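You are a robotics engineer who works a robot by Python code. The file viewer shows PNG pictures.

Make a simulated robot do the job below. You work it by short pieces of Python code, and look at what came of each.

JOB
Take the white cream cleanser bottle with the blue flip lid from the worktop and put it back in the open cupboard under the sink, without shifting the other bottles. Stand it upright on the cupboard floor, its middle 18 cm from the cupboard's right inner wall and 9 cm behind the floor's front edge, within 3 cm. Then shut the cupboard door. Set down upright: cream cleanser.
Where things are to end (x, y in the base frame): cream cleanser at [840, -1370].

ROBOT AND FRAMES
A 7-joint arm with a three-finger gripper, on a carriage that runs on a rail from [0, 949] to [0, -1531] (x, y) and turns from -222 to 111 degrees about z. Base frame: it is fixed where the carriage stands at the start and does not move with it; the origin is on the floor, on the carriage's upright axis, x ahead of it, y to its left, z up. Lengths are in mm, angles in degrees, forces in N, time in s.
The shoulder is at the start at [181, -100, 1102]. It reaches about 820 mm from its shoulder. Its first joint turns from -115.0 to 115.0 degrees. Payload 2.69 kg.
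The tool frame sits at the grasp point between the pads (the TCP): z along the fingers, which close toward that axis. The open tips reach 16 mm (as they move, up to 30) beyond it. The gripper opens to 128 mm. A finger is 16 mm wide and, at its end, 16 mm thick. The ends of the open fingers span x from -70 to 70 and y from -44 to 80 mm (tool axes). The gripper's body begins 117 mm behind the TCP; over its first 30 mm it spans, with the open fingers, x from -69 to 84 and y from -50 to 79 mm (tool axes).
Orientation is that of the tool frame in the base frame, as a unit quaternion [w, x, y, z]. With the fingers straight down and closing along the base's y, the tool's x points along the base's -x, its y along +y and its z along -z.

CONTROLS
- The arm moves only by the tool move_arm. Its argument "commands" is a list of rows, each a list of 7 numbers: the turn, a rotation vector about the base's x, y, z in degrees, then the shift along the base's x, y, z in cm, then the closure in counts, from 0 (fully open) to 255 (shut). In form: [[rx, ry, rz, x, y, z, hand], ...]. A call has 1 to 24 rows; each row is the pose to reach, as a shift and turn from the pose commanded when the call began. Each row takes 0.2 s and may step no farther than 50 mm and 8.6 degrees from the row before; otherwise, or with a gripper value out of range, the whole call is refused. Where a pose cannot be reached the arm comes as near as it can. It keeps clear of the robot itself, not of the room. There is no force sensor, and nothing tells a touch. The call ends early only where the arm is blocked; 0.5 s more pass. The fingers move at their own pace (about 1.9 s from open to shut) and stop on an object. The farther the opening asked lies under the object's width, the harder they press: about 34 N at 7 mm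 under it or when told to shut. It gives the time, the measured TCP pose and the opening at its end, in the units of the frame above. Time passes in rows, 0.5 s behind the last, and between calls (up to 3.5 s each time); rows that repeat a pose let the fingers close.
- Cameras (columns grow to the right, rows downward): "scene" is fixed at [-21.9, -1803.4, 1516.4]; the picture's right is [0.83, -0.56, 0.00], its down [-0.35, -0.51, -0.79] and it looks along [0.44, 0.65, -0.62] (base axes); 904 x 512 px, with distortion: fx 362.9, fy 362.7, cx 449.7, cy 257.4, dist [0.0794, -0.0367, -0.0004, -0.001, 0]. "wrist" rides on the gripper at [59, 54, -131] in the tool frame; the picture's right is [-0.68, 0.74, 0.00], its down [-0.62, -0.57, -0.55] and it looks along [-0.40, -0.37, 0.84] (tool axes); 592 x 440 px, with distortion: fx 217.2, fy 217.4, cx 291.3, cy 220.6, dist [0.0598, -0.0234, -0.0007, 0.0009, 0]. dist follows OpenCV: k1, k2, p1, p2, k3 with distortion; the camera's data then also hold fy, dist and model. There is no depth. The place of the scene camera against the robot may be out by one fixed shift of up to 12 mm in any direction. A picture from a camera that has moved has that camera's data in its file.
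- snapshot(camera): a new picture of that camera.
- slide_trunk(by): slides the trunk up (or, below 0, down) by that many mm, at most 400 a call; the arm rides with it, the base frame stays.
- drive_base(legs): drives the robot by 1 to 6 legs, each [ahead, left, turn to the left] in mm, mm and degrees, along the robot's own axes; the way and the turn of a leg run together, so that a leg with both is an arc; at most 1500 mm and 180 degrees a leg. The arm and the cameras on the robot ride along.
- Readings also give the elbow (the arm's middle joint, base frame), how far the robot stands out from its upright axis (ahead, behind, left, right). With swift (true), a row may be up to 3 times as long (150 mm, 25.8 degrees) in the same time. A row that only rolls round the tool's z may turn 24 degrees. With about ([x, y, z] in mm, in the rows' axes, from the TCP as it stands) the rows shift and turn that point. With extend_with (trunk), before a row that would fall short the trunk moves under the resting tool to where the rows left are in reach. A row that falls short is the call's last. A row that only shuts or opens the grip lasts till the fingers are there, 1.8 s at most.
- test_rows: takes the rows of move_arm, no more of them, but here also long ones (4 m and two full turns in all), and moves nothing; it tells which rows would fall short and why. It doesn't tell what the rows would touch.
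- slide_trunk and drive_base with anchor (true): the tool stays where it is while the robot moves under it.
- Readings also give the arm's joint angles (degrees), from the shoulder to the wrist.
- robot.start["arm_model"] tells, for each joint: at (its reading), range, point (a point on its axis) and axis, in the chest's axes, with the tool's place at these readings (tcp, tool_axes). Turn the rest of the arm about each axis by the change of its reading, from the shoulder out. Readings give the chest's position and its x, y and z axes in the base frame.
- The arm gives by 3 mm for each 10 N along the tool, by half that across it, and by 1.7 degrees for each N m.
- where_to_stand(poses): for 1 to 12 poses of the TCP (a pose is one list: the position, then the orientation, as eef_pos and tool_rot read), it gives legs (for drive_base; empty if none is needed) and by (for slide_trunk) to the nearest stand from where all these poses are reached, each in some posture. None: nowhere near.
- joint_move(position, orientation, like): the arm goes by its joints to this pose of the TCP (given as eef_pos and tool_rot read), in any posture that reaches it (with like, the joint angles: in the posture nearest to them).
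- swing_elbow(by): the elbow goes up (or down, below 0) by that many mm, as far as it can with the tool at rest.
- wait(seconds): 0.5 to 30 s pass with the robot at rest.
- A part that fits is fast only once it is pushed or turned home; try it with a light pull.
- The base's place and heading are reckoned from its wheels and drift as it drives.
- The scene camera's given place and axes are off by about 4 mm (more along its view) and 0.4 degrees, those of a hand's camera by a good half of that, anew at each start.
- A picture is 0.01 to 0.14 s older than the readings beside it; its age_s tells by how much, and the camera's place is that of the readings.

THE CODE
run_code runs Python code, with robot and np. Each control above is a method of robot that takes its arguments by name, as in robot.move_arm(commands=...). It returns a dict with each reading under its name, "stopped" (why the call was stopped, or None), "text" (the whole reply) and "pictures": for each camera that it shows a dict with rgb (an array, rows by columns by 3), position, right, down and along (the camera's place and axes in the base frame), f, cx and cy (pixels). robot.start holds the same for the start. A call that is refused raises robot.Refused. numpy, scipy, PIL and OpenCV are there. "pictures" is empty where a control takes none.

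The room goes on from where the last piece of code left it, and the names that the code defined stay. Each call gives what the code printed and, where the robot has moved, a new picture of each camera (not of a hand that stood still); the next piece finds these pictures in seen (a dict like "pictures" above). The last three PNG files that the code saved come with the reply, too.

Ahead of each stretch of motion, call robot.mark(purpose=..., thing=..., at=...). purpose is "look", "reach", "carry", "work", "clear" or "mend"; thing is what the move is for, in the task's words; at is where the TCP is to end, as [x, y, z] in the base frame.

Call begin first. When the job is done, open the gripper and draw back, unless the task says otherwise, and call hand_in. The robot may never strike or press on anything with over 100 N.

Request:
begin()

```text
The code runs in /workdir/runs/start0.
t: 0.0
eef_pos: [452.2, -195.7, 1247.8]
tool_rot: [0.001, 0.002, 1.0, 0.0]
opening: 128.1
joint angles: [39.5, -20.0, 11.4, 53.6, -64.9, 153.7, -84.3]
elbow: [265.7, -129.1, 1394.1]
trunk travel left (down, up): [-739.0, 251.0]
robot x, y, heading: [0.7, 1.9, 0.3]
stands out: [533.0, 219.0, 1159.0, 1741.0]
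chest position: [-1.6, -0.1, 1122.3]
chest axes: [[1.0, 0.0, 0.0], [0.0, 1.0, 0.0], [0.0, 0.0, 1.0]]
at 0 s; pictures: scene, wrist
```

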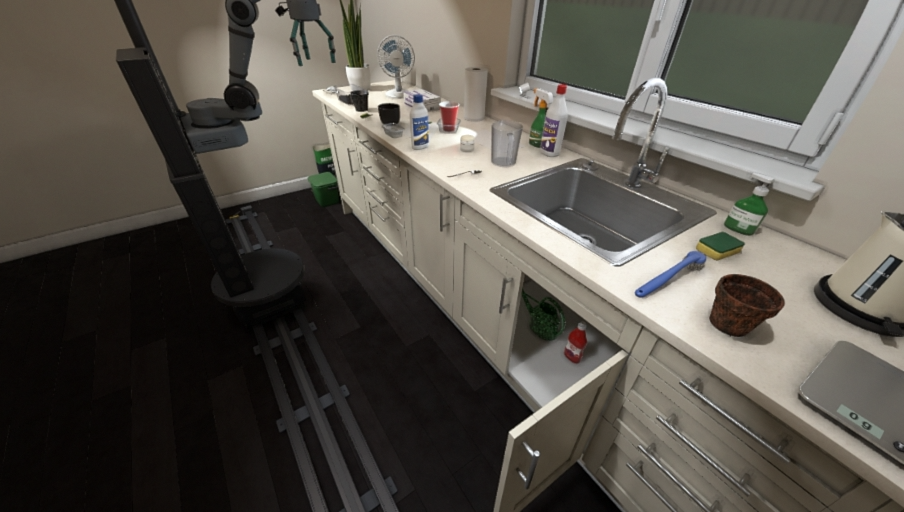

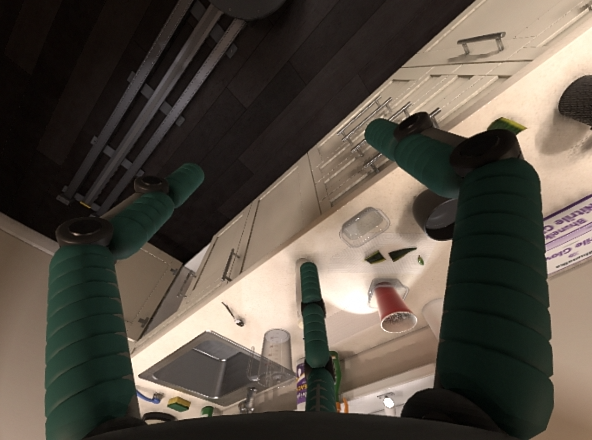

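```python
import numpy as np, cv2, json
from PIL import Image
s=robot.start
for k,v in s.items():
    if k!='pictures': print(k, v)
for c,p in s['pictures'].items():
    print(c,{k:v for k,v in p.items() if k!='rgb'})
def crop(rgb,x0,y0,x1,y1,sc,name,grid=10,gain=1.0):
    im=rgb[y0:y1,x0:x1]
    if gain!=1.0: im=(255*(im/255.)**(1/gain)).astype(np.uint8)
    im=cv2.resize(im,None,fx=sc,fy=sc,interpolation=cv2.INTER_CUBIC).copy()
    if grid:
        for x in range((x0//grid+1)*grid,x1,grid):
            X=int((x-x0+0.5)*sc)
            cv2.line(im,(X,0),(X,8),(255,255,0),1)
            if x%(2*grid)==0: cv2.putText(im,str(x),(X-12,20),0,0.4,(255,255,0),1)
        for y in range((y0//grid+1)*grid,y1,grid):
            Y=int((y-y0+0.5)*sc)
            cv2.line(im,(0,Y),(8,Y),(255,255,0),1)
            if y%(2*grid)==0: cv2.putText(im,str(y),(10,Y+4),0,0.4,(255,255,0),1)
    Image.fromarray(im).save(name)
S0=s['pictures']['scene']; W0=s['pictures']['wrist']
crop(S0['rgb'],360,60,580,200,5,'a.png')
crop(S0['rgb'],460,240,680,512,4,'b.png',gain=1.4)
crop(W0['rgb'],0,0,592,440,2,'c.png',grid=20,gain=1.3)
```

```text
stopped None
text t: 0.0
eef_pos: [452.2, -195.7, 1247.8]
tool_rot: [0.001, 0.002, 1.0, 0.0]
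opening: 128.1
joint angles: [39.5, -20.0, 11.4, 53.6, -64.9, 153.7, -84.3]
elbow: [265.7, -129.1, 1394.1]
trunk travel left (down, up): [-739.0, 251.0]
robot x, y, heading: [0.7, 1.9, 0.3]
stands out: [533.0, 219.0, 1159.0, 1741.0]
chest position: [-1.6, -0.1, 1122.3]
chest axes: [[1.0, 0.0, 0.0], [0.0, 1.0, 0.0], [0.0, 0.0, 1.0]]
t 0.0
eef_pos [452.2, -195.7, 1247.8]
tool_rot [0.001, 0.002, 1.0, 0.0]
opening 128.1
joint angles [39.5, -20.0, 11.4, 53.6, -64.9, 153.7, -84.3]
elbow [265.7, -129.1, 1394.1]
trunk travel left (down, up) [-739.0, 251.0]
robot x, y, heading [0.7, 1.9, 0.3]
stands out [533.0, 219.0, 1159.0, 1741.0]
chest position [-1.6, -0.1, 1122.3]
chest axes [[1.0, 0.0, 0.0], [0.0, 1.0, 0.0], [0.0, 0.0, 1.0]]
arm_model {'at': [39.47, -20.03, 11.41, 53.6, -64.87, 153.67, -84.28], 'range': [[-112.0, 112.0], [-135.0, 135.0], [-18.0, 155.0], [2.0, 147.0], [-164.0, 164.0], [-164.0, 164.0], [-172.0, 172.0]], 'point': [[60.0, 0.0, -100.0], [181.2, -99.8, -20.0], [181.2, -99.8, 0.0], [267.2, -130.2, 274.6], [317.0, -147.7, 337.9], [452.5, -195.5, 404.9], [452.5, -195.5, 334.9]], 'axis': [[0.0, 0.0, -1.0], [0.0, 0.0, -1.0], [0.3328, 0.943, 0.0], [0.3328, 0.943, 0.0], [0.8547, -0.3016, 0.4225], [0.8622, 0.0857, -0.4992], [0.001, 0.0007, -1.0]], 'slides': [False, False, False, False, False, False, False], 'tcp': [452.8, -195.3, 124.9], 'tool_axes': [[-1.0, 0.0011, -0.001], [0.0011, 1.0, 0.0007], [0.001, 0.0007, -1.0]]}
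scene {'position': array([  -21.9, -1803.4,  1516.4]), 'right': array([ 0.8254, -0.5645,  0.    ]), 'down': array([-0.3477, -0.5085, -0.7877]), 'along': array([ 0.4447,  0.6502, -0.616 ]), 'f': 362.9, 'cx': 449.7, 'cy': 257.4, 'fy': 362.7, 'dist': array([ 0.0794, -0.0367, -0.0004, -0.001 ,  0.    ]), 'model': 'radial', 'age_s': 0.129}
wrist {'position': array([ 394.7, -141. , 1377. ]), 'right': array([0.6771, 0.7359, 0.0011]), 'down': array([ 0.6147, -0.5664,  0.5491]), 'along': array([ 0.4048, -0.3711, -0.8357]), 'f': 217.2, 'cx': 291.3, 'cy': 220.6, 'fy': 217.4, 'dist': array([ 0.0598, -0.0234, -0.0007,  0.0009,  0.    ]), 'model': 'radial', 'age_s': 0.103}
at 0 s; pictures: a.png, b.png, c.png
```

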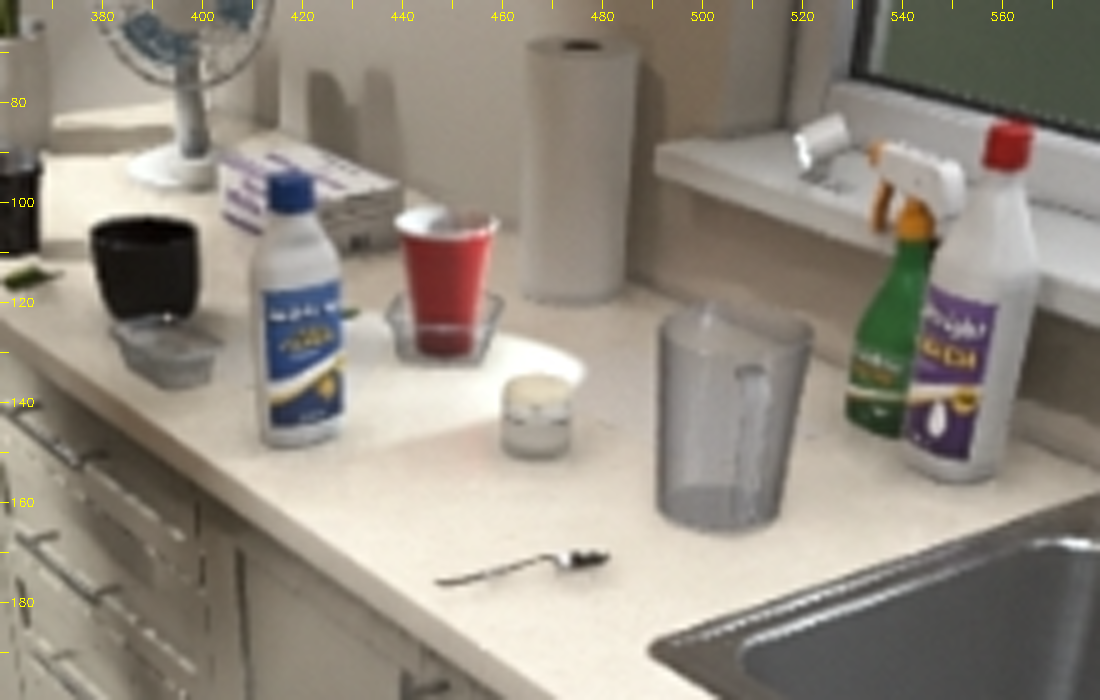

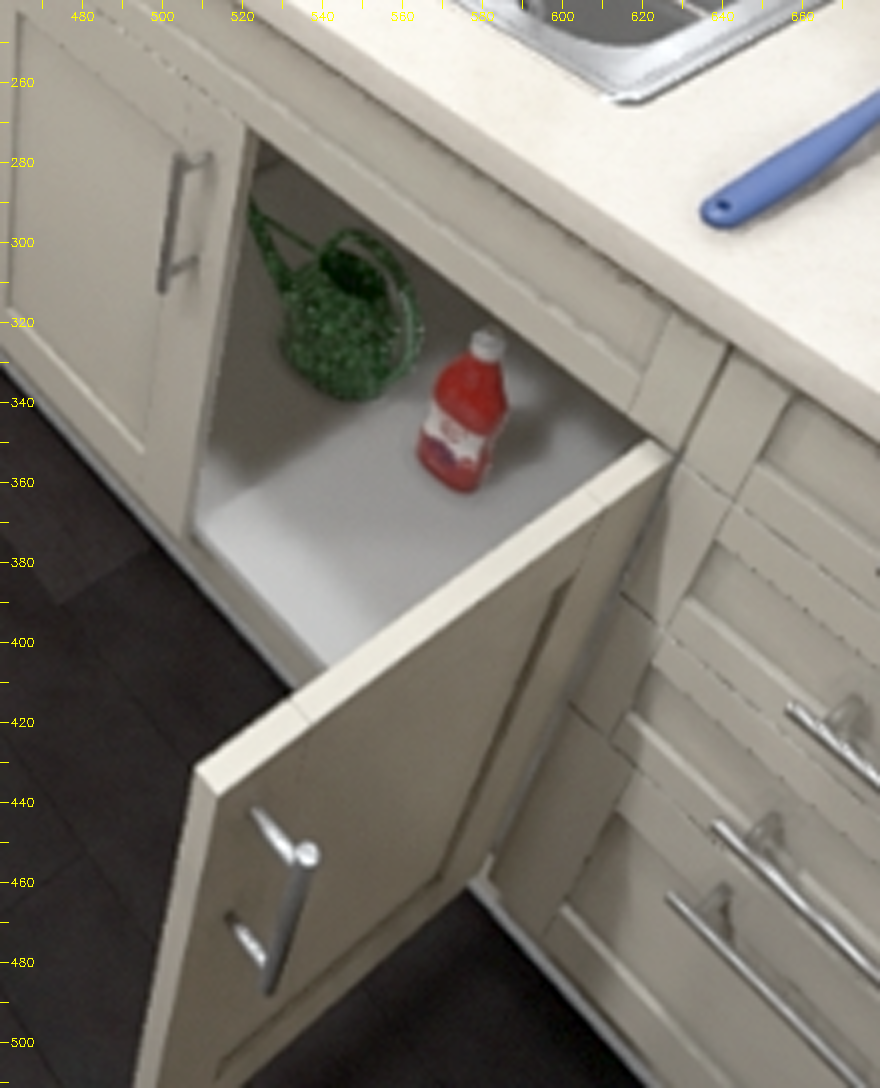

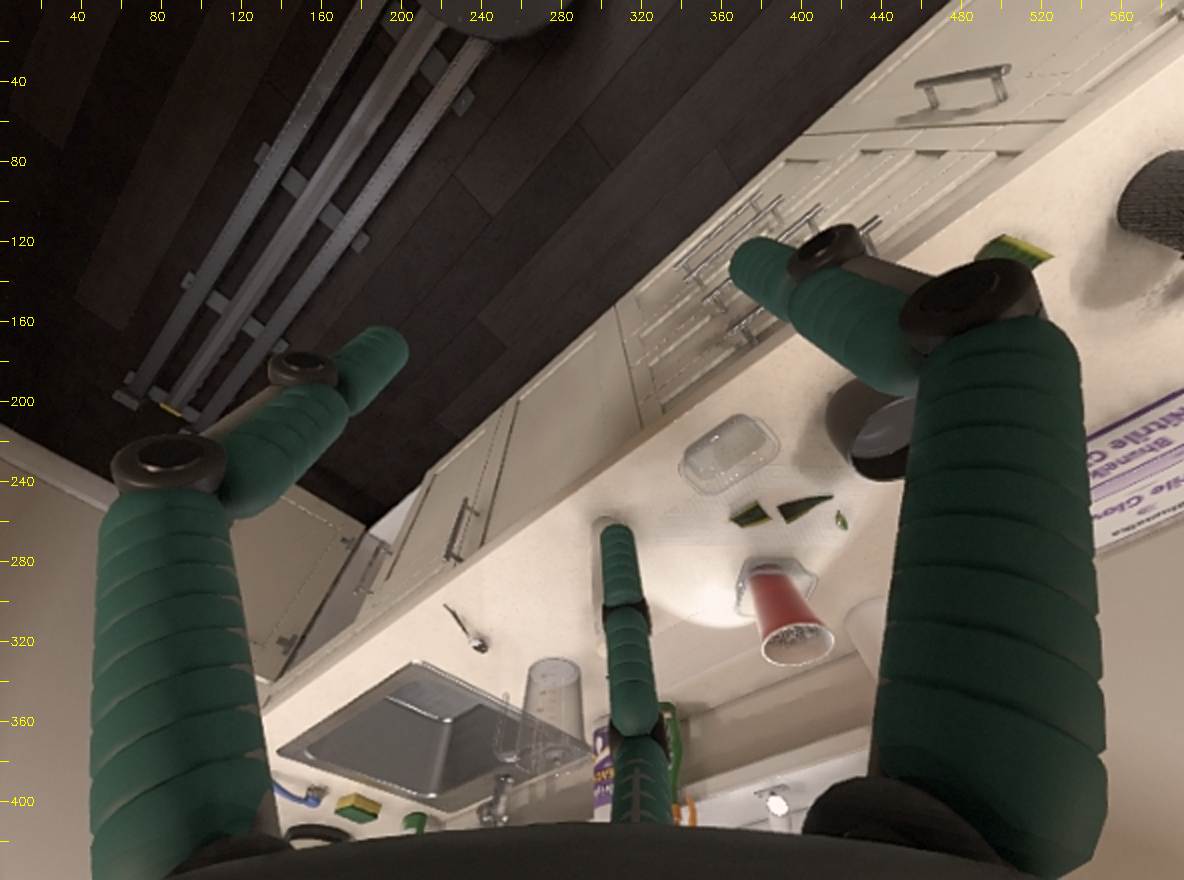

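```python
from scipy.spatial.transform import Rotation as Rot
def K(p): return np.array([[p['f'],0,p['cx']],[0,p.get('fy',p['f']),p['cy']],[0,0,1]])
def Rc(p): return np.array([p['right'],p['down'],p['along']],float)
def ray(p,u,v):
    x=cv2.undistortPointsIter(np.array([[[u,v]]],float),K(p),np.array(p['dist'],float),None,None,(cv2.TERM_CRITERIA_COUNT|cv2.TERM_CRITERIA_EPS,100,1e-10))[0,0]
    d=Rc(p).T@np.array([x[0],x[1],1]); return np.array(p['position'],float), d/np.linalg.norm(d)
def proj(p,P):
    P=np.atleast_2d(np.array(P,float)); c=(P-np.array(p['position']))@Rc(p).T
    uv,_=cv2.projectPoints(c,np.zeros(3),np.zeros(3),K(p),np.array(p['dist'],float)); return uv[:,0,:]
def onp(p,u,v,ax,val):
    o,d=ray(p,u,v); return o+d*(val-o[ax])/d[ax]
def tri(*obs):
    A=np.zeros((3,3));b=np.zeros(3);L=[]
    for p,u,v in obs:
        o,d=ray(p,u,v);M=np.eye(3)-np.outer(d,d);A+=M;b+=M@o;L.append((o,M))
    X=np.linalg.solve(A,b); return X.round(1),[round(float(np.linalg.norm(M@(X-o))),1) for o,M in L]
np.set_printoptions(suppress=True,precision=1)
crop(W0['rgb'],100,220,320,420,5,'a.png',gain=1.2)
crop(W0['rgb'],280,190,440,350,6,'b.png',gain=1.0)
crop(S0['rgb'],395,85,445,160,14,'c.png',grid=5)
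```

```text
at 0 s; pictures: a.png, b.png, c.png
```

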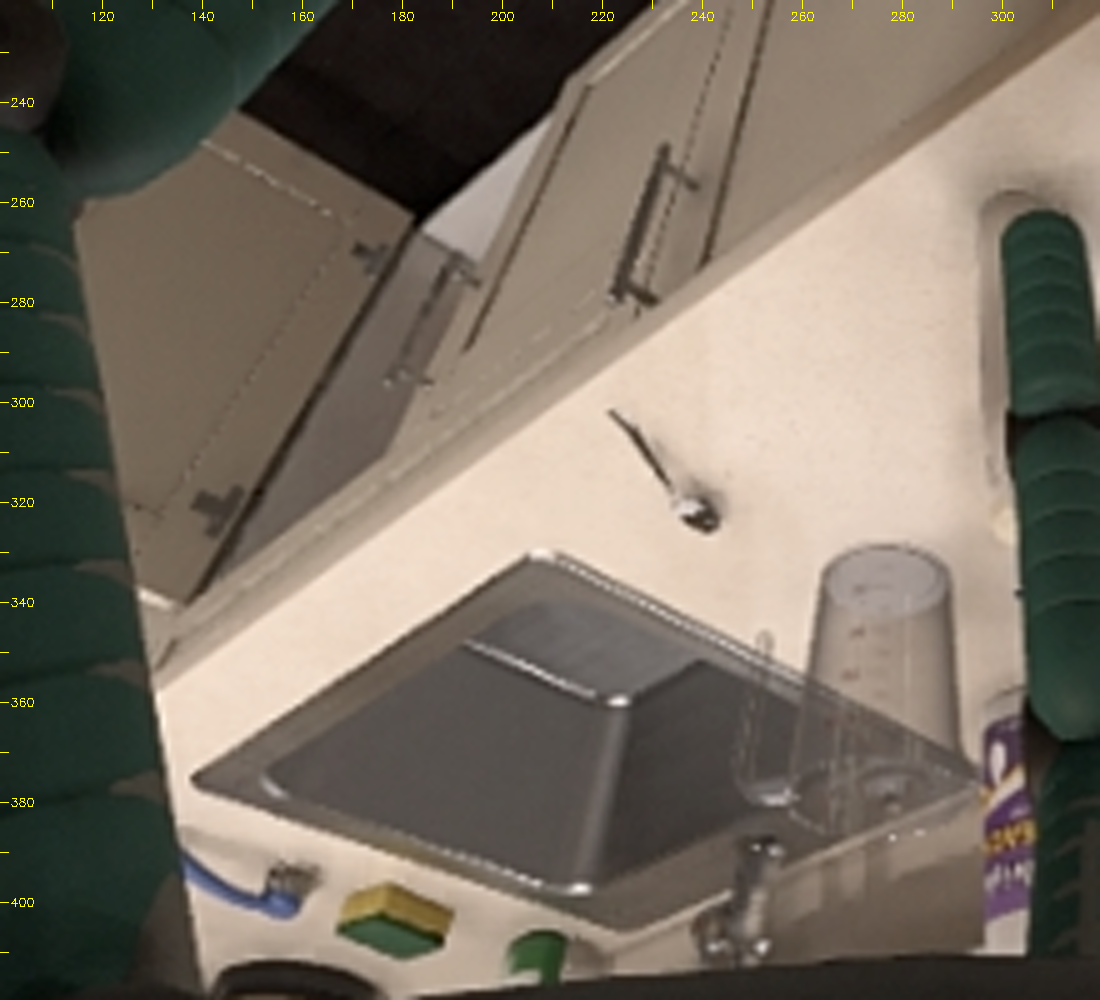

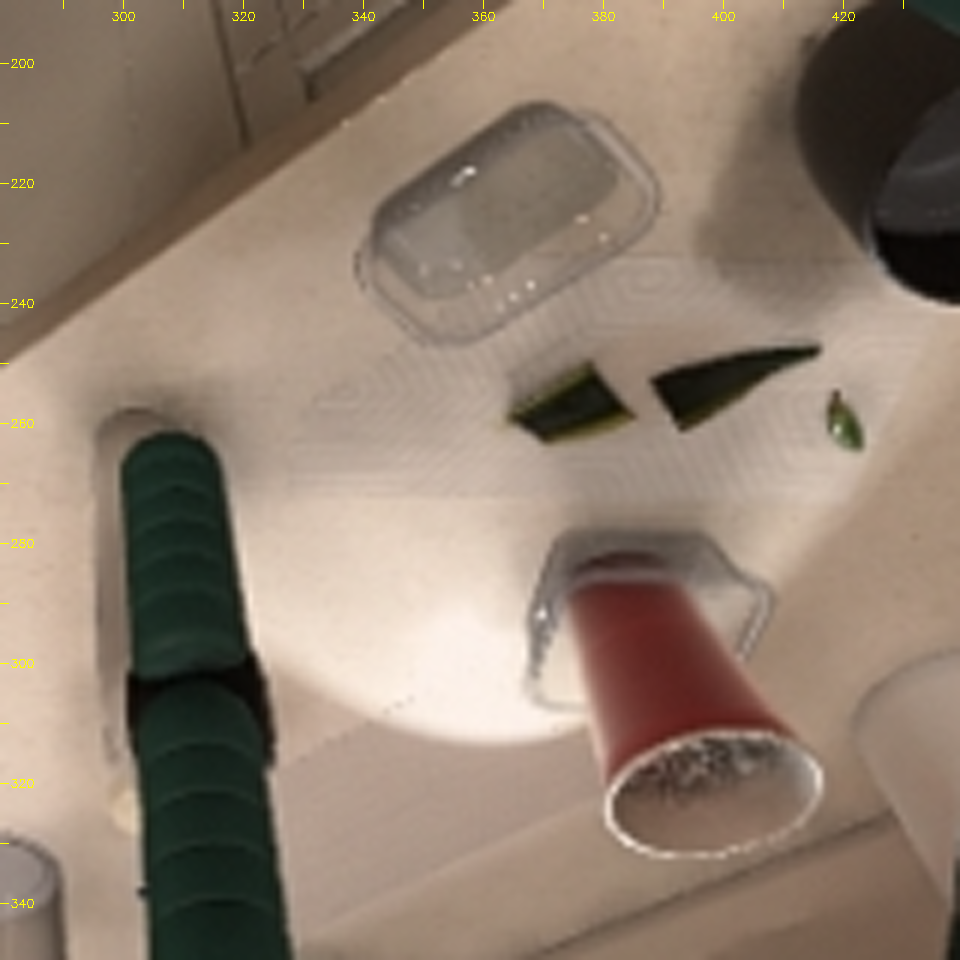

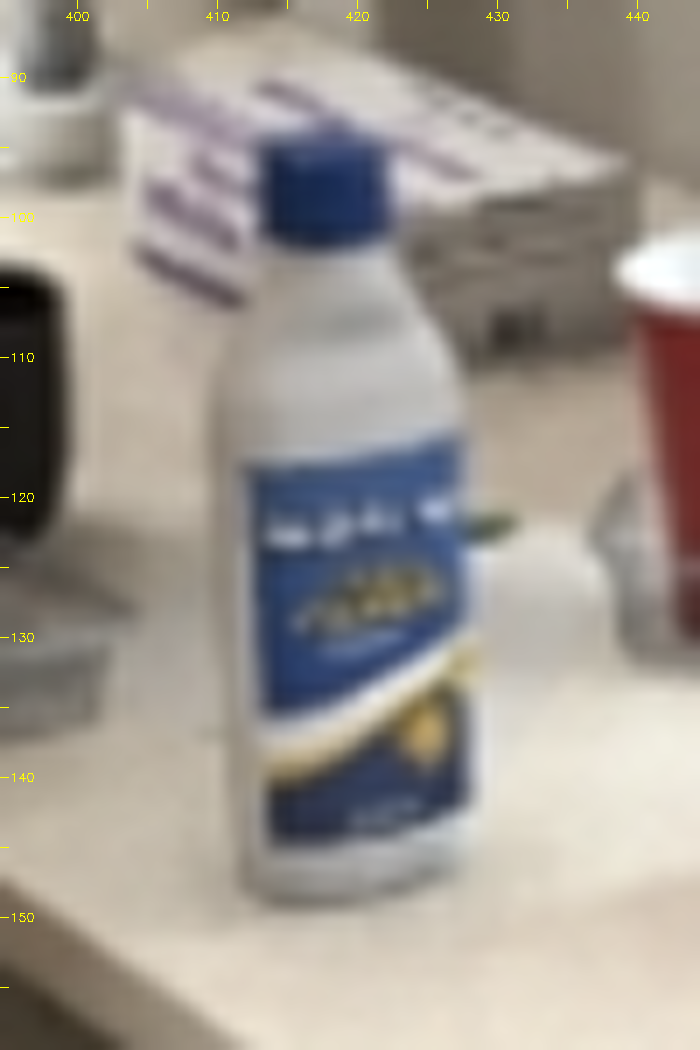

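```python
print('spoon end',tri((S0,447,175.7),(W0,221.7,301.7)))
print('spoon bowl',tri((S0,476,171),(W0,239,322)))
print('sink fl',tri((S0,489.5,189.5),(W0,207,330)))
print('sink fr',tri((S0,617,265.3),(W0,138,375.5)))
print('cup rim',tri((S0,449,104),(W0,398.5,321.7)))
print('jug base',tri((S0,503.5,161),(W0,277,336)))
print('door hinge top inner',tri((S0,621,349),(W0,135,340.5)))
print('left handle top',tri((S0,504,278),(W0,177.5,296)))
print('left handle bot',tri((S0,499.5,312.5),(W0,190,270)))
print('handle2 top',tri((S0,442,195),(W0,223,280)))
print('handle2 bot',tri((S0,441,232),(W0,232.5,248.5)))
crop(S0['rgb'],420,170,540,330,6,'a.png',grid=10)
crop(S0['rgb'],490,330,650,512,6,'b.png',gain=1.3)
crop(S0['rgb'],90,0,350,330,3,'c.png',gain=1.8,grid=20)
```

```text
spoon end (array([ 697.9, -737.6,  909.3]), [3.9, 3.9])
spoon bowl (array([ 806.8, -776. ,  914.9]), [4.0, 4.0])
sink fl (array([ 764.4, -911.4,  906.8]), [4.3, 4.3])
sink fr (array([  766.5, -1433.7,   906.7]), [3.5, 3.5])
cup rim (array([1001. , -305.5, 1021.6]), [4.0, 4.0])
jug base (array([ 971.4, -748.7,  906.8]), [5.5, 5.5])
door hinge top inner (array([  700.6, -1549.6,   731.7]), [4.2, 4.2])
left handle top (array([  669.4, -1131.5,   691.8]), [5.5, 5.5])
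left handle bot (array([  664.3, -1135.3,   526.9]), [5.6, 5.6])
handle2 top (array([ 675.7, -735.1,  832.8]), [3.8, 3.8])
handle2 bot (array([ 669.2, -736.4,  662.7]), [5.8, 5.8])
at 0 s; pictures: a.png, b.png, c.png
```

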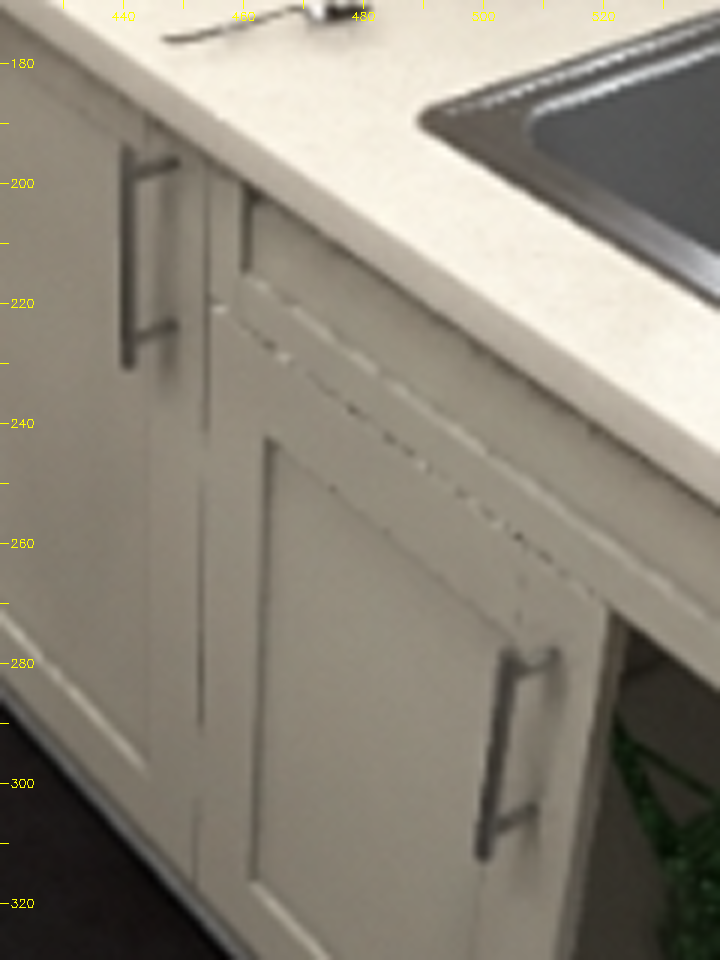

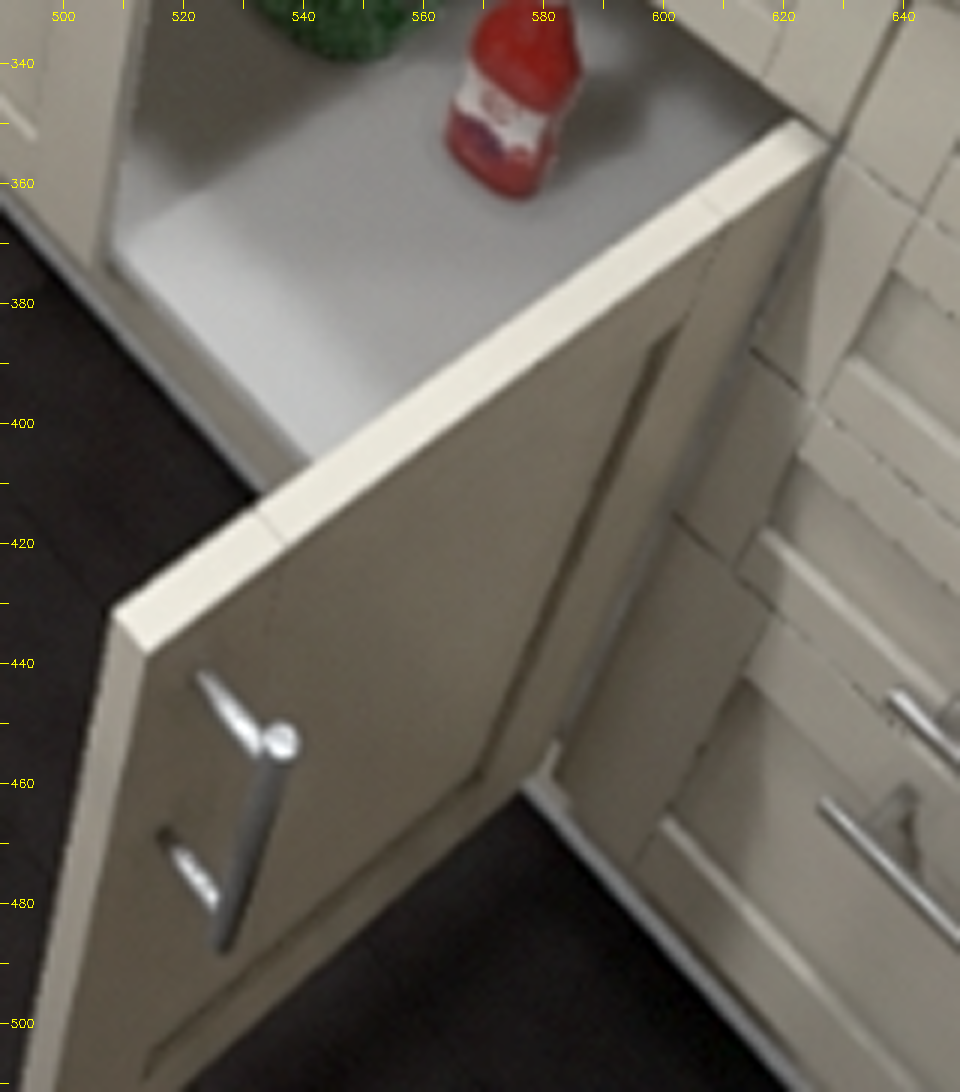

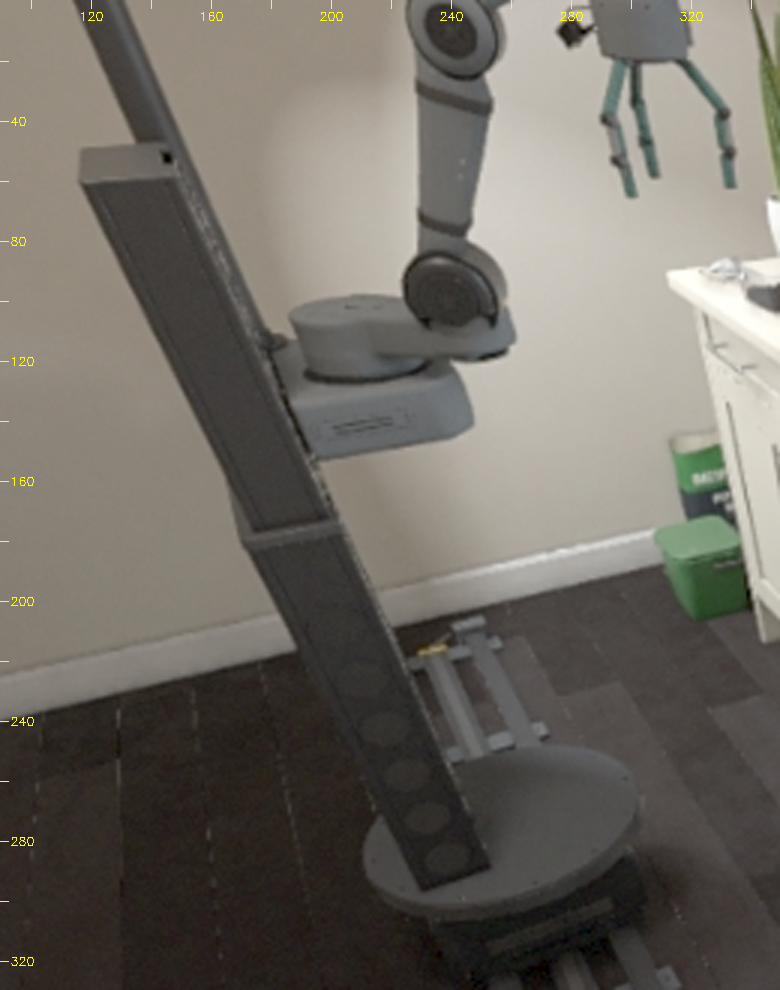

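```python
def Rq(q): return Rot.from_quat([q[1],q[2],q[3],q[0]])
def qR(R):
    q=R.as_quat(); return [q[3],q[0],q[1],q[2]]
R0=Rq(s['tool_rot']);P0=np.array(s['eef_pos'])
tips=np.array([[0,72,16],[62,-36,16],[-62,-36,16]])
print(proj(S0,P0+R0.apply(tips)))
print(proj(W0,P0+R0.apply(tips)))
crop(S0['rgb'],265,0,345,80,11,'a.png',grid=5,gain=1.2)
for z in (900,905,910):
    print(z,'bottle base front',onp(S0,418,149,2,z),onp(S0,411.5,147.5,2,z),onp(S0,428,146,2,z), 'W',onp(W0,302,257.5,2,z))
    print(' worktop edge',onp(S0,420,170,2,z),onp(S0,460,193,2,z),onp(S0,540,245,2,z),onp(S0,660,331,2,z))
for z in (725,732,740):
    print(z,'door top',onp(S0,621.5,349,2,z),onp(S0,627,354,2,z),onp(S0,508,431,2,z),onp(S0,513.5,438.5,2,z),'left door top',onp(S0,521,270,2,z))
for x in (705,715,725,735,750):
    print(x,'floor front edge',onp(S0,508,373,0,x),onp(S0,541,406,0,x),'W',onp(W0,184,265.5,0,x),onp(W0,209,244,0,x))
```

```text
[[309.   56.8]
 [301.6  63.3]
 [334.2  60. ]]
[[373.9 134.3]
 [191.  175.4]
 [306.  269.1]]
900 bottle base front [ 745.9 -433.4  900. ] [ 730.7 -402.6  900. ] [ 800.8 -428.4  900. ] W [ 743.  -417.8  900. ]
 worktop edge [ 643.1 -623.1  900. ] [ 663.3 -866.5  900. ] [  669.7 -1251.4   900. ] [  651.4 -1620.6   900. ]
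905 bottle base front [ 739.7 -444.6  905. ] [ 724.6 -414.   905. ] [ 794.1 -439.5  905. ] W [ 739.4 -414.9  905. ]
 worktop edge [ 637.7 -632.7  905. ] [ 657.7 -874.1  905. ] [  664.1 -1255.9   905. ] [  645.9 -1622.    905. ]
910 bottle base front [ 733.5 -455.7  910. ] [ 718.5 -425.3  910. ] [ 787.5 -450.7  910. ] W [ 735.7 -412.   910. ]
 worktop edge [ 632.3 -642.3  910. ] [ 652.1 -881.7  910. ] [  658.5 -1260.4   910. ] [  640.5 -1623.5   910. ]
725 door top [  702.2 -1548.5   725. ] [  699.9 -1566.    725. ] [  308.2 -1545.7   725. ] [  307.2 -1564.1   725. ] left door top [  709.4 -1161.3   725. ]
732 door top [  695.8 -1550.8   732. ] [  693.6 -1568.1   732. ] [  305.2 -1547.9   732. ] [  304.3 -1566.2   732. ] left door top [  702.9 -1167.    732. ]
740 door top [  688.4 -1553.3   740. ] [  686.3 -1570.5   740. ] [  301.9 -1550.5   740. ] [  301.  -1568.6   740. ] left door top [  695.5 -1173.5   740. ]
705 floor front edge [  705.  -1180.7   168.3] [  705.  -1368.    182.8] W [  705.  -1452.6   253.4] [  705.  -1159.5   259.4]
715 floor front edge [  715.  -1172.1   149.8] [  715.  -1362.    164.5] W [  715.  -1494.8   217.2] [  715.  -1192.3   223.4]
725 floor front edge [  725.  -1163.5   131.3] [  725.  -1356.1   146.1] W [  725.  -1537.1   181. ] [  725.  -1225.1   187.3]
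735 floor front edge [  735.  -1155.    112.7] [  735.  -1350.1   127.8] W [  735.  -1579.4   144.8] [  735.  -1257.9   151.3]
750 floor front edge [  750.  -1142.1    84.9] [  750.  -1341.1   100.2] W [  750.  -1642.8    90.5] [  750.  -1307.2    97.3]
at 0 s; pictures: a.png
```

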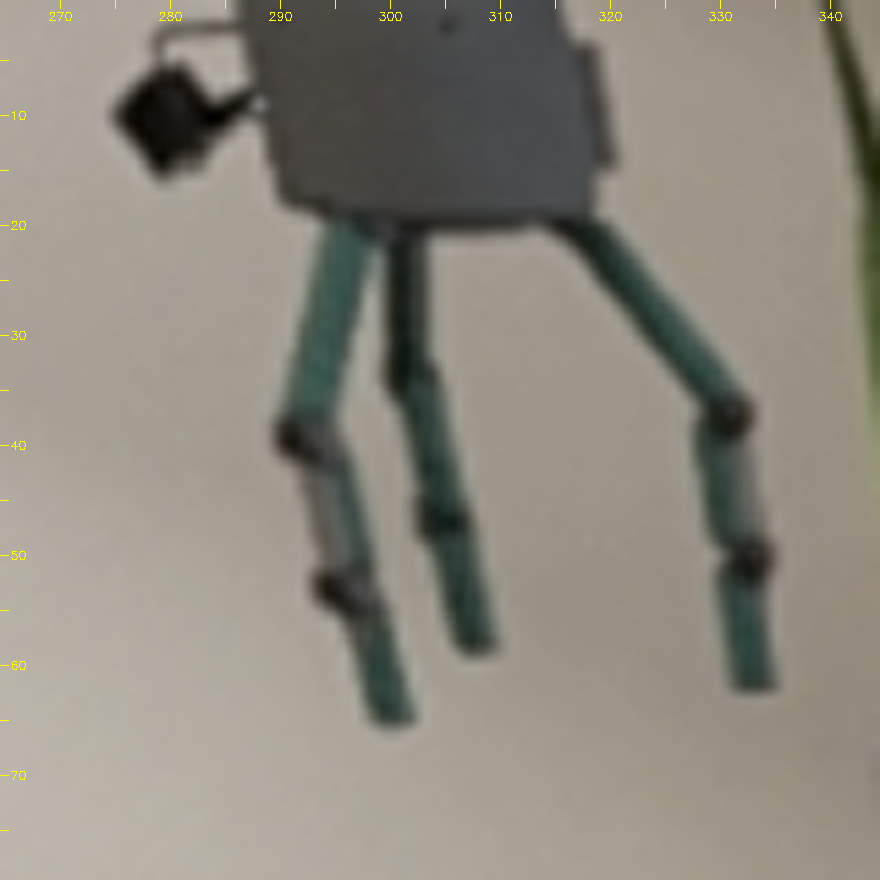

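```python
from scipy.optimize import least_squares
def adj(p,x):
    q=dict(p); R=Rot.from_rotvec(np.radians(x[3:6]))
    q['position']=np.array(p['position'])+x[:3]
    for k in('right','down','along'): q[k]=R.apply(p[k])
    return q
M=[((447,175.7),(221.7,301.7)),((476,171),(239,322)),((489.5,189.5),(207,330)),((617,265.3),(138,375.5)),((449,104),(398.5,321.7)),((621.5,349),(135,340.5)),((504,278),(177.5,296)),((500,312.5),(190,270)),((440.5,194),(223,280)),((440.5,230.5),(232.5,248.5))]
tipS=np.array([(307.7,58.5),(300,65),(333,61.8)])
def res(x):
    S=adj(S0,x[:6]);W=adj(W0,x[6:12]);X=x[12:].reshape(-1,3);r=[]
    r+=list(x[:3]/7)+list(x[3:6]/0.3)+list(x[6:9]/2)+list(x[9:12]/0.2)
    r+=list(((proj(S,P0+R0.apply(tips))-tipS)/0.5).ravel())
    r+=list(((proj(S,X)-np.array([m[0] for m in M]))/0.7).ravel())+list(((proj(W,X)-np.array([m[1] for m in M]))/0.7).ravel())
    r+=[(X[2,2]-X[3,2])/1,(X[2,0]-X[3,0])/2]+list((X[6,:2]-X[7,:2])/1)+list((X[8,:2]-X[9,:2])/1)+[(X[6,0]-X[8,0])/1]
    return np.array(r)
X0=np.array([tri((S0,*a),(W0,*b))[0] for a,b in M])
o=least_squares(res,np.r_[np.zeros(12),X0.ravel()])
np.set_printoptions(precision=2)
print(o.x[:12],o.cost); print(o.x[12:].reshape(-1,3))
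S1=adj(S0,o.x[:6]);W1=adj(W0,o.x[6:12])
np.set_printoptions(precision=1)
for z in (900,905):
    print(z,'bottle base',onp(S1,418,149,2,z),onp(S1,411.5,147.5,2,z),onp(S1,428,146,2,z), 'W',onp(W1,302,257.5,2,z))
print('floor line',[onp(S1,u,v,2,0) for u,v in[(531.5,412),(490,364),(577,461),(622,509)]])
for z in (100,120,140):
  print(z,'red',onp(S1,572,357,2,z),'can',onp(S1,546,331,2,z),'edge',onp(S1,509,373,2,z),onp(S1,541,406,2,z),onp(W1,184,265.5,2,z),onp(W1,209,244,2,z))
crop(S0['rgb'],480,345,560,425,12,'a.png',grid=5,gain=1.3)
crop(W0['rgb'],165,225,225,300,14,'b.png',grid=5,gain=1.3)
am=s['arm_model']
def FK(q,chest):
    R=Rot.identity();t=np.zeros(3);pts=[]
    for i in range(7):
        p=np.array(am['point'][i]);a=np.array(am['axis'][i]);a=a/np.linalg.norm(a)
        pts.append(R.apply(p)+t)
        Ri=Rot.from_rotvec(a*np.radians(q[i]-am['at'][i]))
        t=R.apply(p-Ri.apply(p))+t;R=R*Ri
    P=R.apply(am['tcp'])+t
    return P+chest,R*Rot.from_matrix(np.array(am['tool_axes']).T),np.array(pts)+chest
print(FK(s['joint angles'],np.array(s['chest position']))[0])
```

```text
[ 4.6  -0.09  1.    0.09 -0.21 -0.04 -0.26  0.09  0.33  0.03 -0.06  0.01] 3.929461910676194
[[  701.29  -737.69   912.32]
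 [  810.23  -776.48   918.01]
 [  768.29  -911.79   909.71]
 [  768.84 -1433.92   909.72]
 [ 1005.36  -305.98  1024.76]
 [  704.56 -1549.56   734.39]
 [  672.83 -1132.31   694.59]
 [  672.38 -1132.6    527.98]
 [  673.34  -730.74   840.47]
 [  673.15  -730.87   671.05]]
900 bottle base [ 761.  -419.8  900. ] [ 745.7 -388.7  900. ] [ 816.7 -414.2  900. ] W [ 743.7 -417.7  900. ]
905 bottle base [ 754.7 -431.   905. ] [ 739.5 -400.1  905. ] [ 810.  -425.5  905. ] W [ 740.  -414.8  905. ]
floor line [array([  763. , -1301.6,    -0. ]), array([  769.7, -1011.2,     0. ]), array([  768. , -1542.4,     0. ]), array([  773.1, -1735.2,     0. ])]
100 red [ 1059.8 -1246.1   100. ] can [ 1075.5 -1069.2   100. ] edge [  758.2 -1147.7   100. ] [  762.6 -1337.9   100. ] [  748.5 -1630.5   100. ] [  750.4 -1303.8   100. ]
120 red [ 1044.6 -1254.    120. ] can [ 1060.1 -1079.6   120. ] edge [  747.3 -1156.9   120. ] [  751.6 -1344.4   120. ] [  743.  -1607.2   120. ] [  744.9 -1285.6   120. ]
140 red [ 1029.4 -1261.8   140. ] can [ 1044.7 -1089.9   140. ] edge [  736.4 -1166.2   140. ] [  740.6 -1351.    140. ] [  737.4 -1583.9   140. ] [  739.3 -1267.4   140. ]
[ 451.  -195.7 1247.3]
at 0 s; pictures: a.png, b.png
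```

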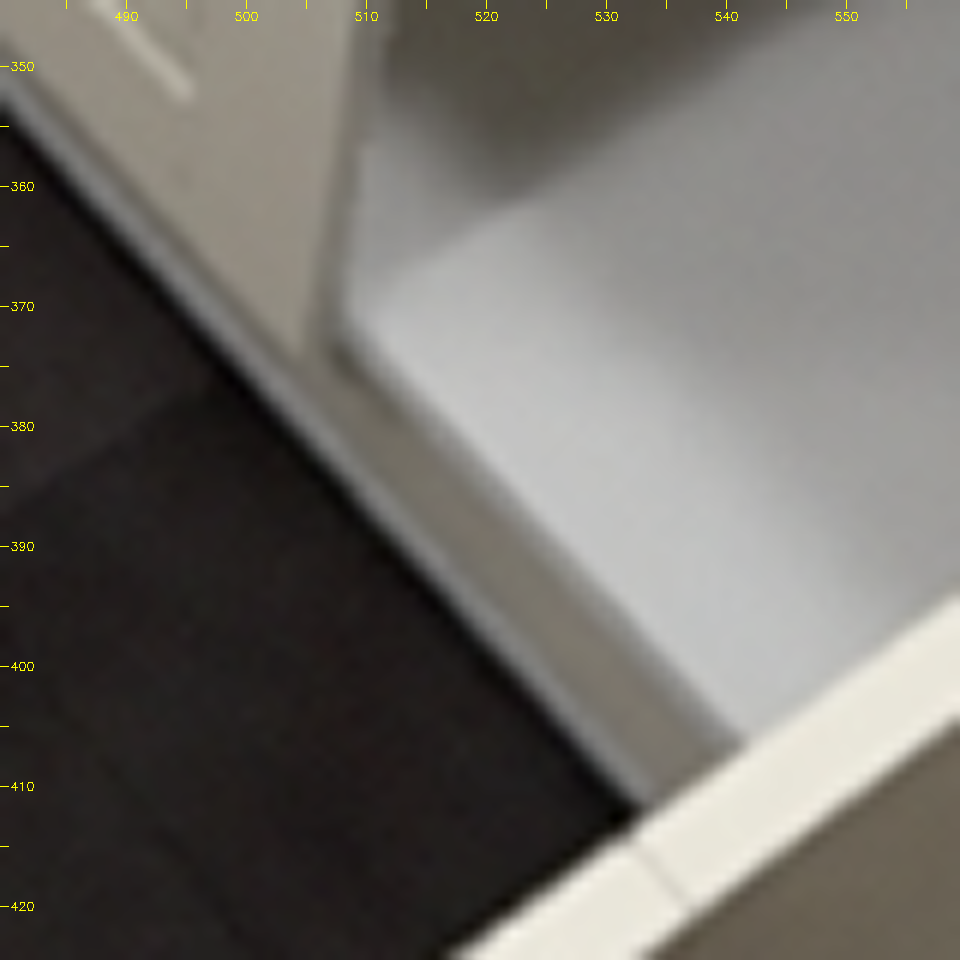

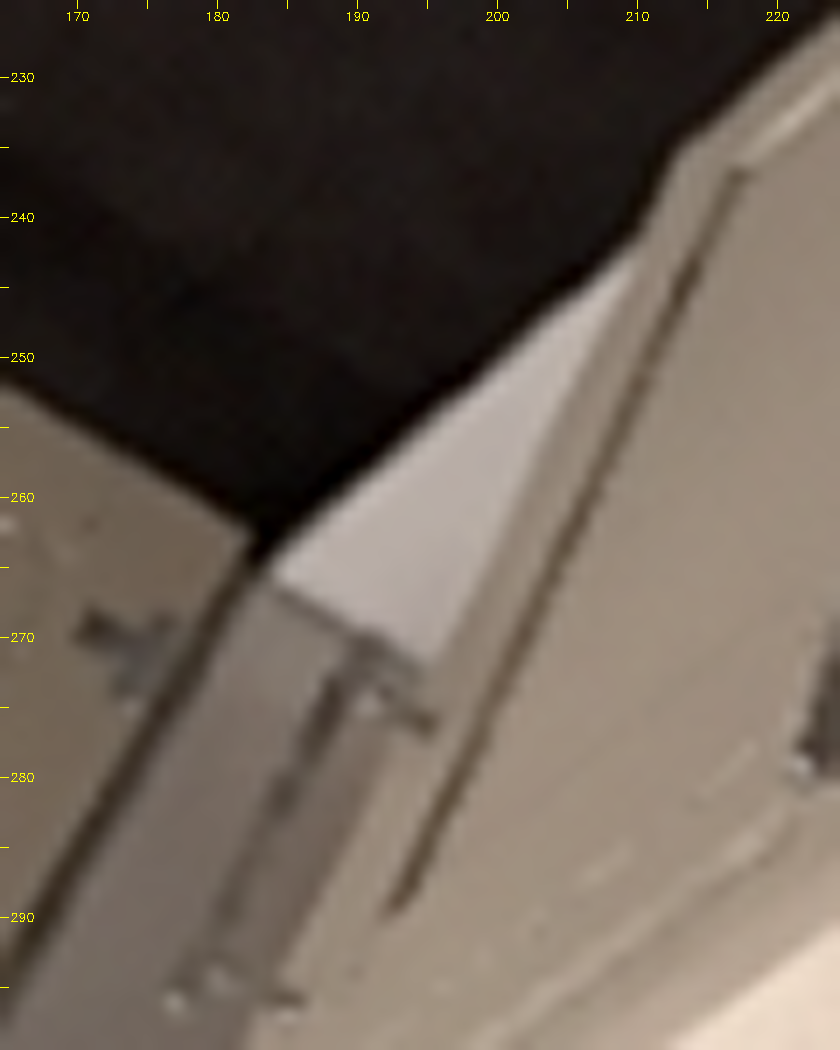

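```python
def sect(c,yaw,a,b,z,n=2.6,N=72):
    t=np.linspace(0,2*np.pi,N,endpoint=False)
    x=a*np.sign(np.cos(t))*abs(np.cos(t))**(2/n);y=b*np.sign(np.sin(t))*abs(np.sin(t))**(2/n)
    cs,sn=np.cos(np.radians(yaw)),np.sin(np.radians(yaw))
    return np.c_[c[0]+cs*x-sn*y,c[1]+sn*x+cs*y,np.full(N,z)]
def overlay(p,curves,x0,y0,x1,y1,sc,name,gain=1.0,closed=True):
    im=p['rgb'][y0:y1,x0:x1]
    im=(255*(im/255.)**(1/gain)).astype(np.uint8)
    im=cv2.resize(im,None,fx=sc,fy=sc,interpolation=cv2.INTER_CUBIC).copy()
    for C in curves:
        uv=(proj(p,C)-[x0,y0]+0.5)*sc
        cv2.polylines(im,[uv.round().astype(np.int32)],closed,(255,0,0),1,cv2.LINE_AA)
    Image.fromarray(im).save(name)
for nm,u,v in [('captop',417.6,95.3),('capbot',417.8,101),('label top',420,116.7),('label bot',420,144.3)]:
    print(nm,onp(S1,u,v,1,-412),onp(S1,u,v,1,-433))
c=(772,-411);yaw=-10
cur=[sect(c,yaw,41,25,z) for z in(908,1060)]+[sect(c,0,19,19,z,2) for z in (1107,1133)]
overlay(S1,cur,395,85,445,160,12,'a.png')
overlay(W1,cur,275,240,345,360,8,'b.png')
# label top edge heading
print(onp(S1,412.3,117.6,2,1040),onp(S1,427.3,115.5,2,1040),onp(S1,413.6,144.9,2,922),onp(S1,428,142.3,2,922))
```

```text
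captop [ 777.8 -412.  1116.7] [ 765.8 -433.  1122.7]
capbot [ 777.3 -412.  1095. ] [ 765.3 -433.  1101.4]
label top [ 784. -412. 1032.] [ 771.9 -433.  1039.3]
label bot [ 776.9 -412.   915.3] [ 764.9 -433.   924.4]
[ 737.9 -427.8 1040. ] [ 804.6 -438.2 1040. ] [ 741.1 -418.1  922. ] [ 810.  -426.6  922. ]
at 0 s; pictures: a.png, b.png
```

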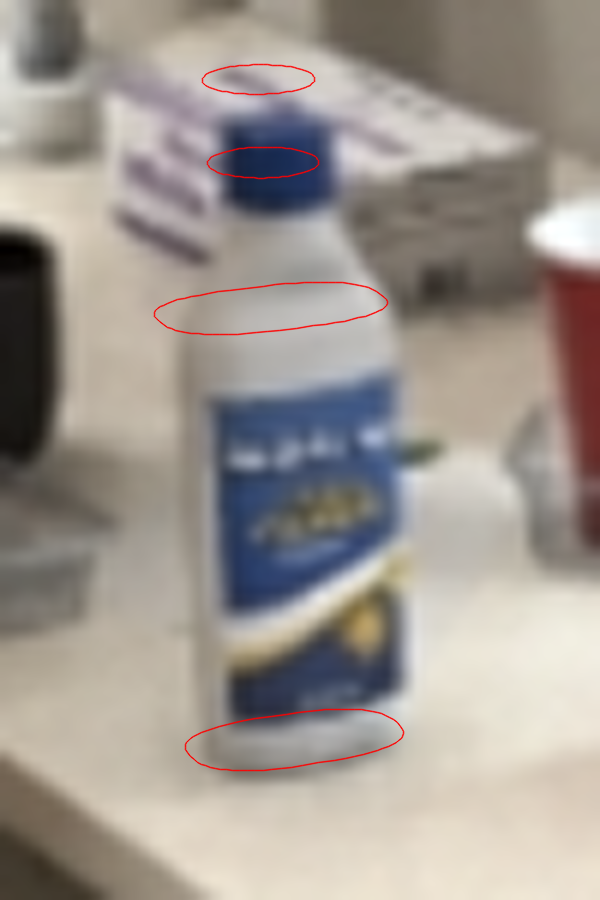

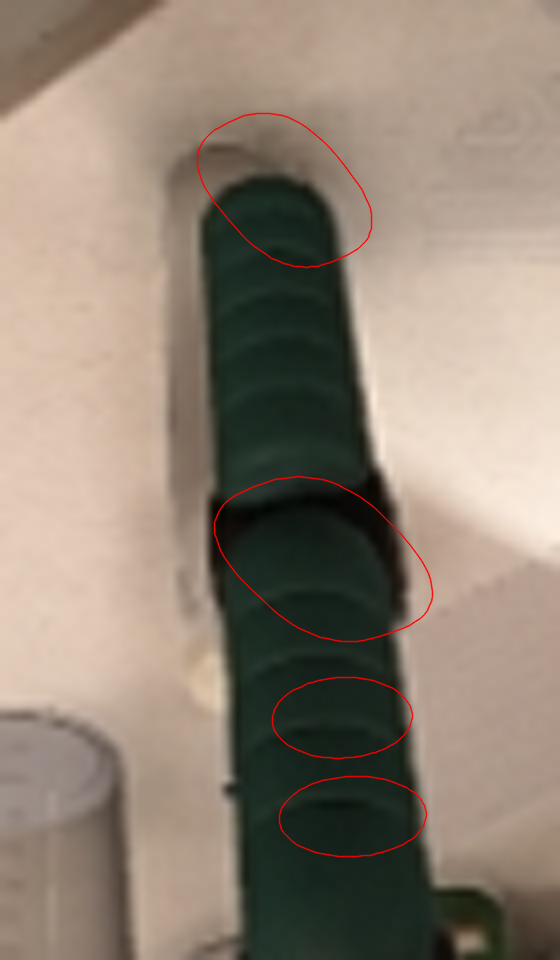

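```python
from scipy.spatial.transform import Slerp
lo=np.array(am['range'])[:,0];hi=np.array(am['range'])[:,1]
def toolR(yaw,pitch,up=60):
    # pitch>0: fingers downward; 'up' is the tool angle (from x towards y) that points up
    base=Rot.from_matrix(np.array([[0,0,1],[0,-1,0],[1,0,0]],float).T)
    return Rot.from_euler('z',yaw,degrees=True)*Rot.from_euler('y',pitch,degrees=True)*base*Rot.from_euler('z',-up,degrees=True)
def IK(P,R,q0,chest,w=0.02):
    def f(q):
        p,r,_=FK(q,chest)
        return np.r_[p-P,np.degrees((r*R.inv()).as_rotvec())*5,w*(q-q0)]
    o=least_squares(f,np.clip(q0,lo+.01,hi-.01),bounds=(lo,hi))
    return o.x,np.linalg.norm(o.fun[:6])
def rows_from(poses,P,R,hands):
    if np.isscalar(hands): hands=[hands]*len(poses)
    return [list(map(float,np.degrees((r*R.inv()).as_rotvec())))+list(map(float,(np.array(p)-P)/10))+[int(round(h))] for (p,r),h in zip(poses,hands)]
def ease(n,k=0.5):
    t=np.arange(1,n+1)/n; return (1-k)*t+k*(0.5-0.5*np.cos(np.pi*t))
def bez(C,t):
    C=[np.array(c,float) for c in C]
    while len(C)>1: C=[(1-t)*a+t*b for a,b in zip(C[:-1],C[1:])]
    return C[0]
def steps(poses,P,R):
    a=[(P,R)]+list(poses)
    return max(np.linalg.norm(np.array(b[0])-np.array(c[0])) for b,c in zip(a[:-1],a[1:])),max(np.degrees((b[1]*c[1].inv()).magnitude()) for b,c in zip(a[:-1],a[1:]))
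chest=np.array(s['chest position'])
for up in (60,120):
    R1=toolR(-14,0,up);Pp=np.array([645,-393,1005.])
    sl=Slerp([0,1],Rot.concatenate([R0,R1]))
    poses=[(bez([P0,[540,-370,1120],Pp],t),sl(t)) for t in ease(22,0.4)]
    print(up,steps(poses,P0,R0))
    q=np.array(s['joint angles'])
    for i,(p,r) in enumerate(poses):
        q,e=IK(p,r,q,chest)
        if i%3==0: print(p,q,round(e,1),FK(q,chest)[2][5])
    print(robot.test_rows(commands=rows_from(poses,P0,R0,0))['text'])
```

```text
60 (np.float64(21.13809901130775), np.float64(8.233077802744683))
[ 457.4 -205.8 1240.3] [ 41.7 -19.   11.9  55.  -55.7 146.6 -77.3] 0.0 [ 447.1 -217.9 1519.9]
[ 477.3 -241.8 1212.1] [ 46.5 -11.7  12.5  64.4 -28.2 124.6 -61. ] 0.0 [ 425.3 -294.6 1482.1]
[ 503.2 -282.2 1176.5] [ 49.3  -1.9  14.7  77.4  -2.1 103.9 -52.4] 0.0 [ 391.6 -370.1 1417.8]
[ 533.6 -320.7 1136.8] [ 49.6   7.6  19.5  92.3  24.7  86.5 -52.6] 0.0 [ 354.7 -420.7 1327.5]
[ 565.9 -352.2 1096.4] [ 46.9  15.7  27.7 106.2  53.2  77.4 -63.1] 0.0 [ 329.6 -431.8 1223.9]
[ 597.1 -374.1 1059.2] [ 41.4  22.1  39.  115.8  78.3  81.8 -79.1] 0.0 [ 327.5 -407.2 1127.2]
[ 624.2 -386.9 1028.1] [ 34.8  25.3  50.7 119.6  94.5  95.3 -90.3] 0.0 [ 346.1 -365.4 1052.9]
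[ 645. -393. 1005.] [ 28.7  25.9  59.6 119.  104.8 108.  -93.7] 0.0 [ 373.3 -325.2 1005. ]
every row is in reach
120 (np.float64(21.13809901130775), np.float64(6.188096345443731))
[ 457.4 -205.8 1240.3] [ 41.5 -19.7  10.5  57.1 -54.  142.9 -75.2] 0.0 [ 444.2 -210.9 1520. ]
[ 477.3 -241.8 1212.1] [ 46.3 -15.4   6.7  71.8 -26.9 113.2 -58.6] 0.0 [ 415.3 -262.7 1484.3]
[ 503.2 -282.2 1176.5] [ 50.7  -9.8   4.9  88.6  -1.6  85.3 -53.4] 0.0 [ 380.5 -314.  1426.2]
[ 533.6 -320.7 1136.8] [ 54.3  -5.9   7.3 105.6  29.7  60.9 -62.4] 0.0 [ 348.7 -351.7 1344.8]
[ 565.9 -352.2 1096.4] [ 54.4  -1.4  15.8 119.6  72.   52.2 -95.2] 0.0 [ 330.9 -367.6 1247.9]
[ 597.1 -374.1 1059.2] [  49.9    4.6   30.5  126.9  100.1   68.6 -129.6] 0.0 [ 332.5 -362.7 1150.2]
[ 624.2 -386.9 1028.1] [  46.3    5.4   46.7  126.6  108.6   92.3 -148.1] 0.0 [ 350.  -345.2 1066.3]
[ 645. -393. 1005.] [  42.9    4.6   59.3  121.6  110.6  110.7 -156.4] 0.0 [ 373.3 -325.3 1004.9]
every row is in reach
at 0 s; pictures: scene, wrist
```

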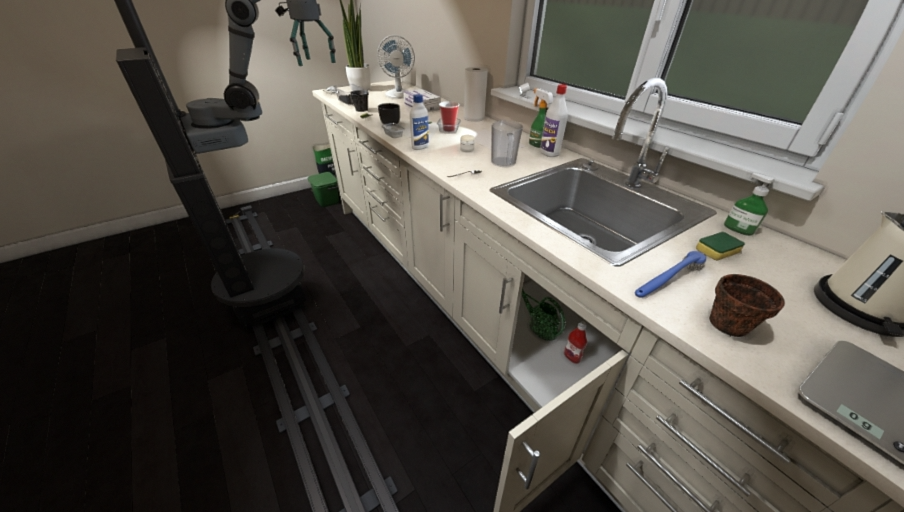

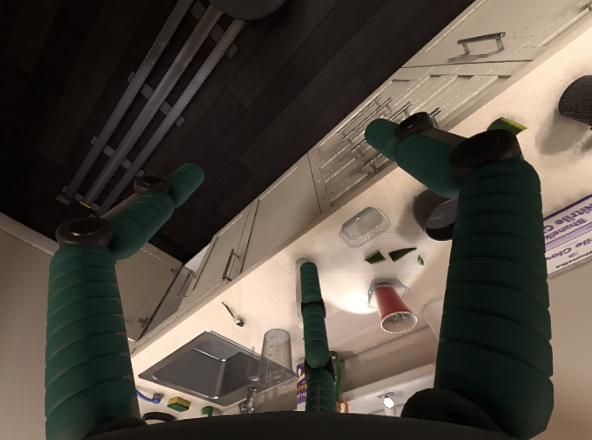

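```python
def show(r):
    print(r['text']); 
R1=toolR(-14,0,60);Pp=np.array([645,-393,1005.])
sl=Slerp([0,1],Rot.concatenate([R0,R1]))
poses=[(bez([P0,[540,-370,1120],Pp],t),sl(t)) for t in ease(22,0.4)]
robot.mark(purpose='reach',thing='cream cleanser bottle',at=[769,-430,1003])
r=robot.move_arm(commands=rows_from(poses,P0,R0,0)); show(r)
Pc,Rcmd=Pp.copy(),R1
```

```text
t: 4.9
eef_pos: [644.4, -391.2, 1004.4]
tool_rot: [0.426, 0.65, 0.279, 0.565]
opening: 128.1
joint angles: [35.5, 16.2, 59.6, 120.9, 106.5, 110.1, -96.2]
elbow: [351.8, -298.2, 1237.8]
joints allow a turn about the tool's z of: [270.0, -80.0]
trunk travel left (down, up): [-739.0, 251.0]
robot x, y, heading: [0.7, 1.9, 0.3]
stands out: [679.0, 219.0, 1159.0, 1741.0]
chest position: [-1.9, -0.3, 1122.3]
chest axes: [[1.0, 0.0, 0.0003], [0.0, 1.0, 0.0001], [-0.0003, -0.0001, 1.0]]
at 5 s; pictures: scene, wrist
```

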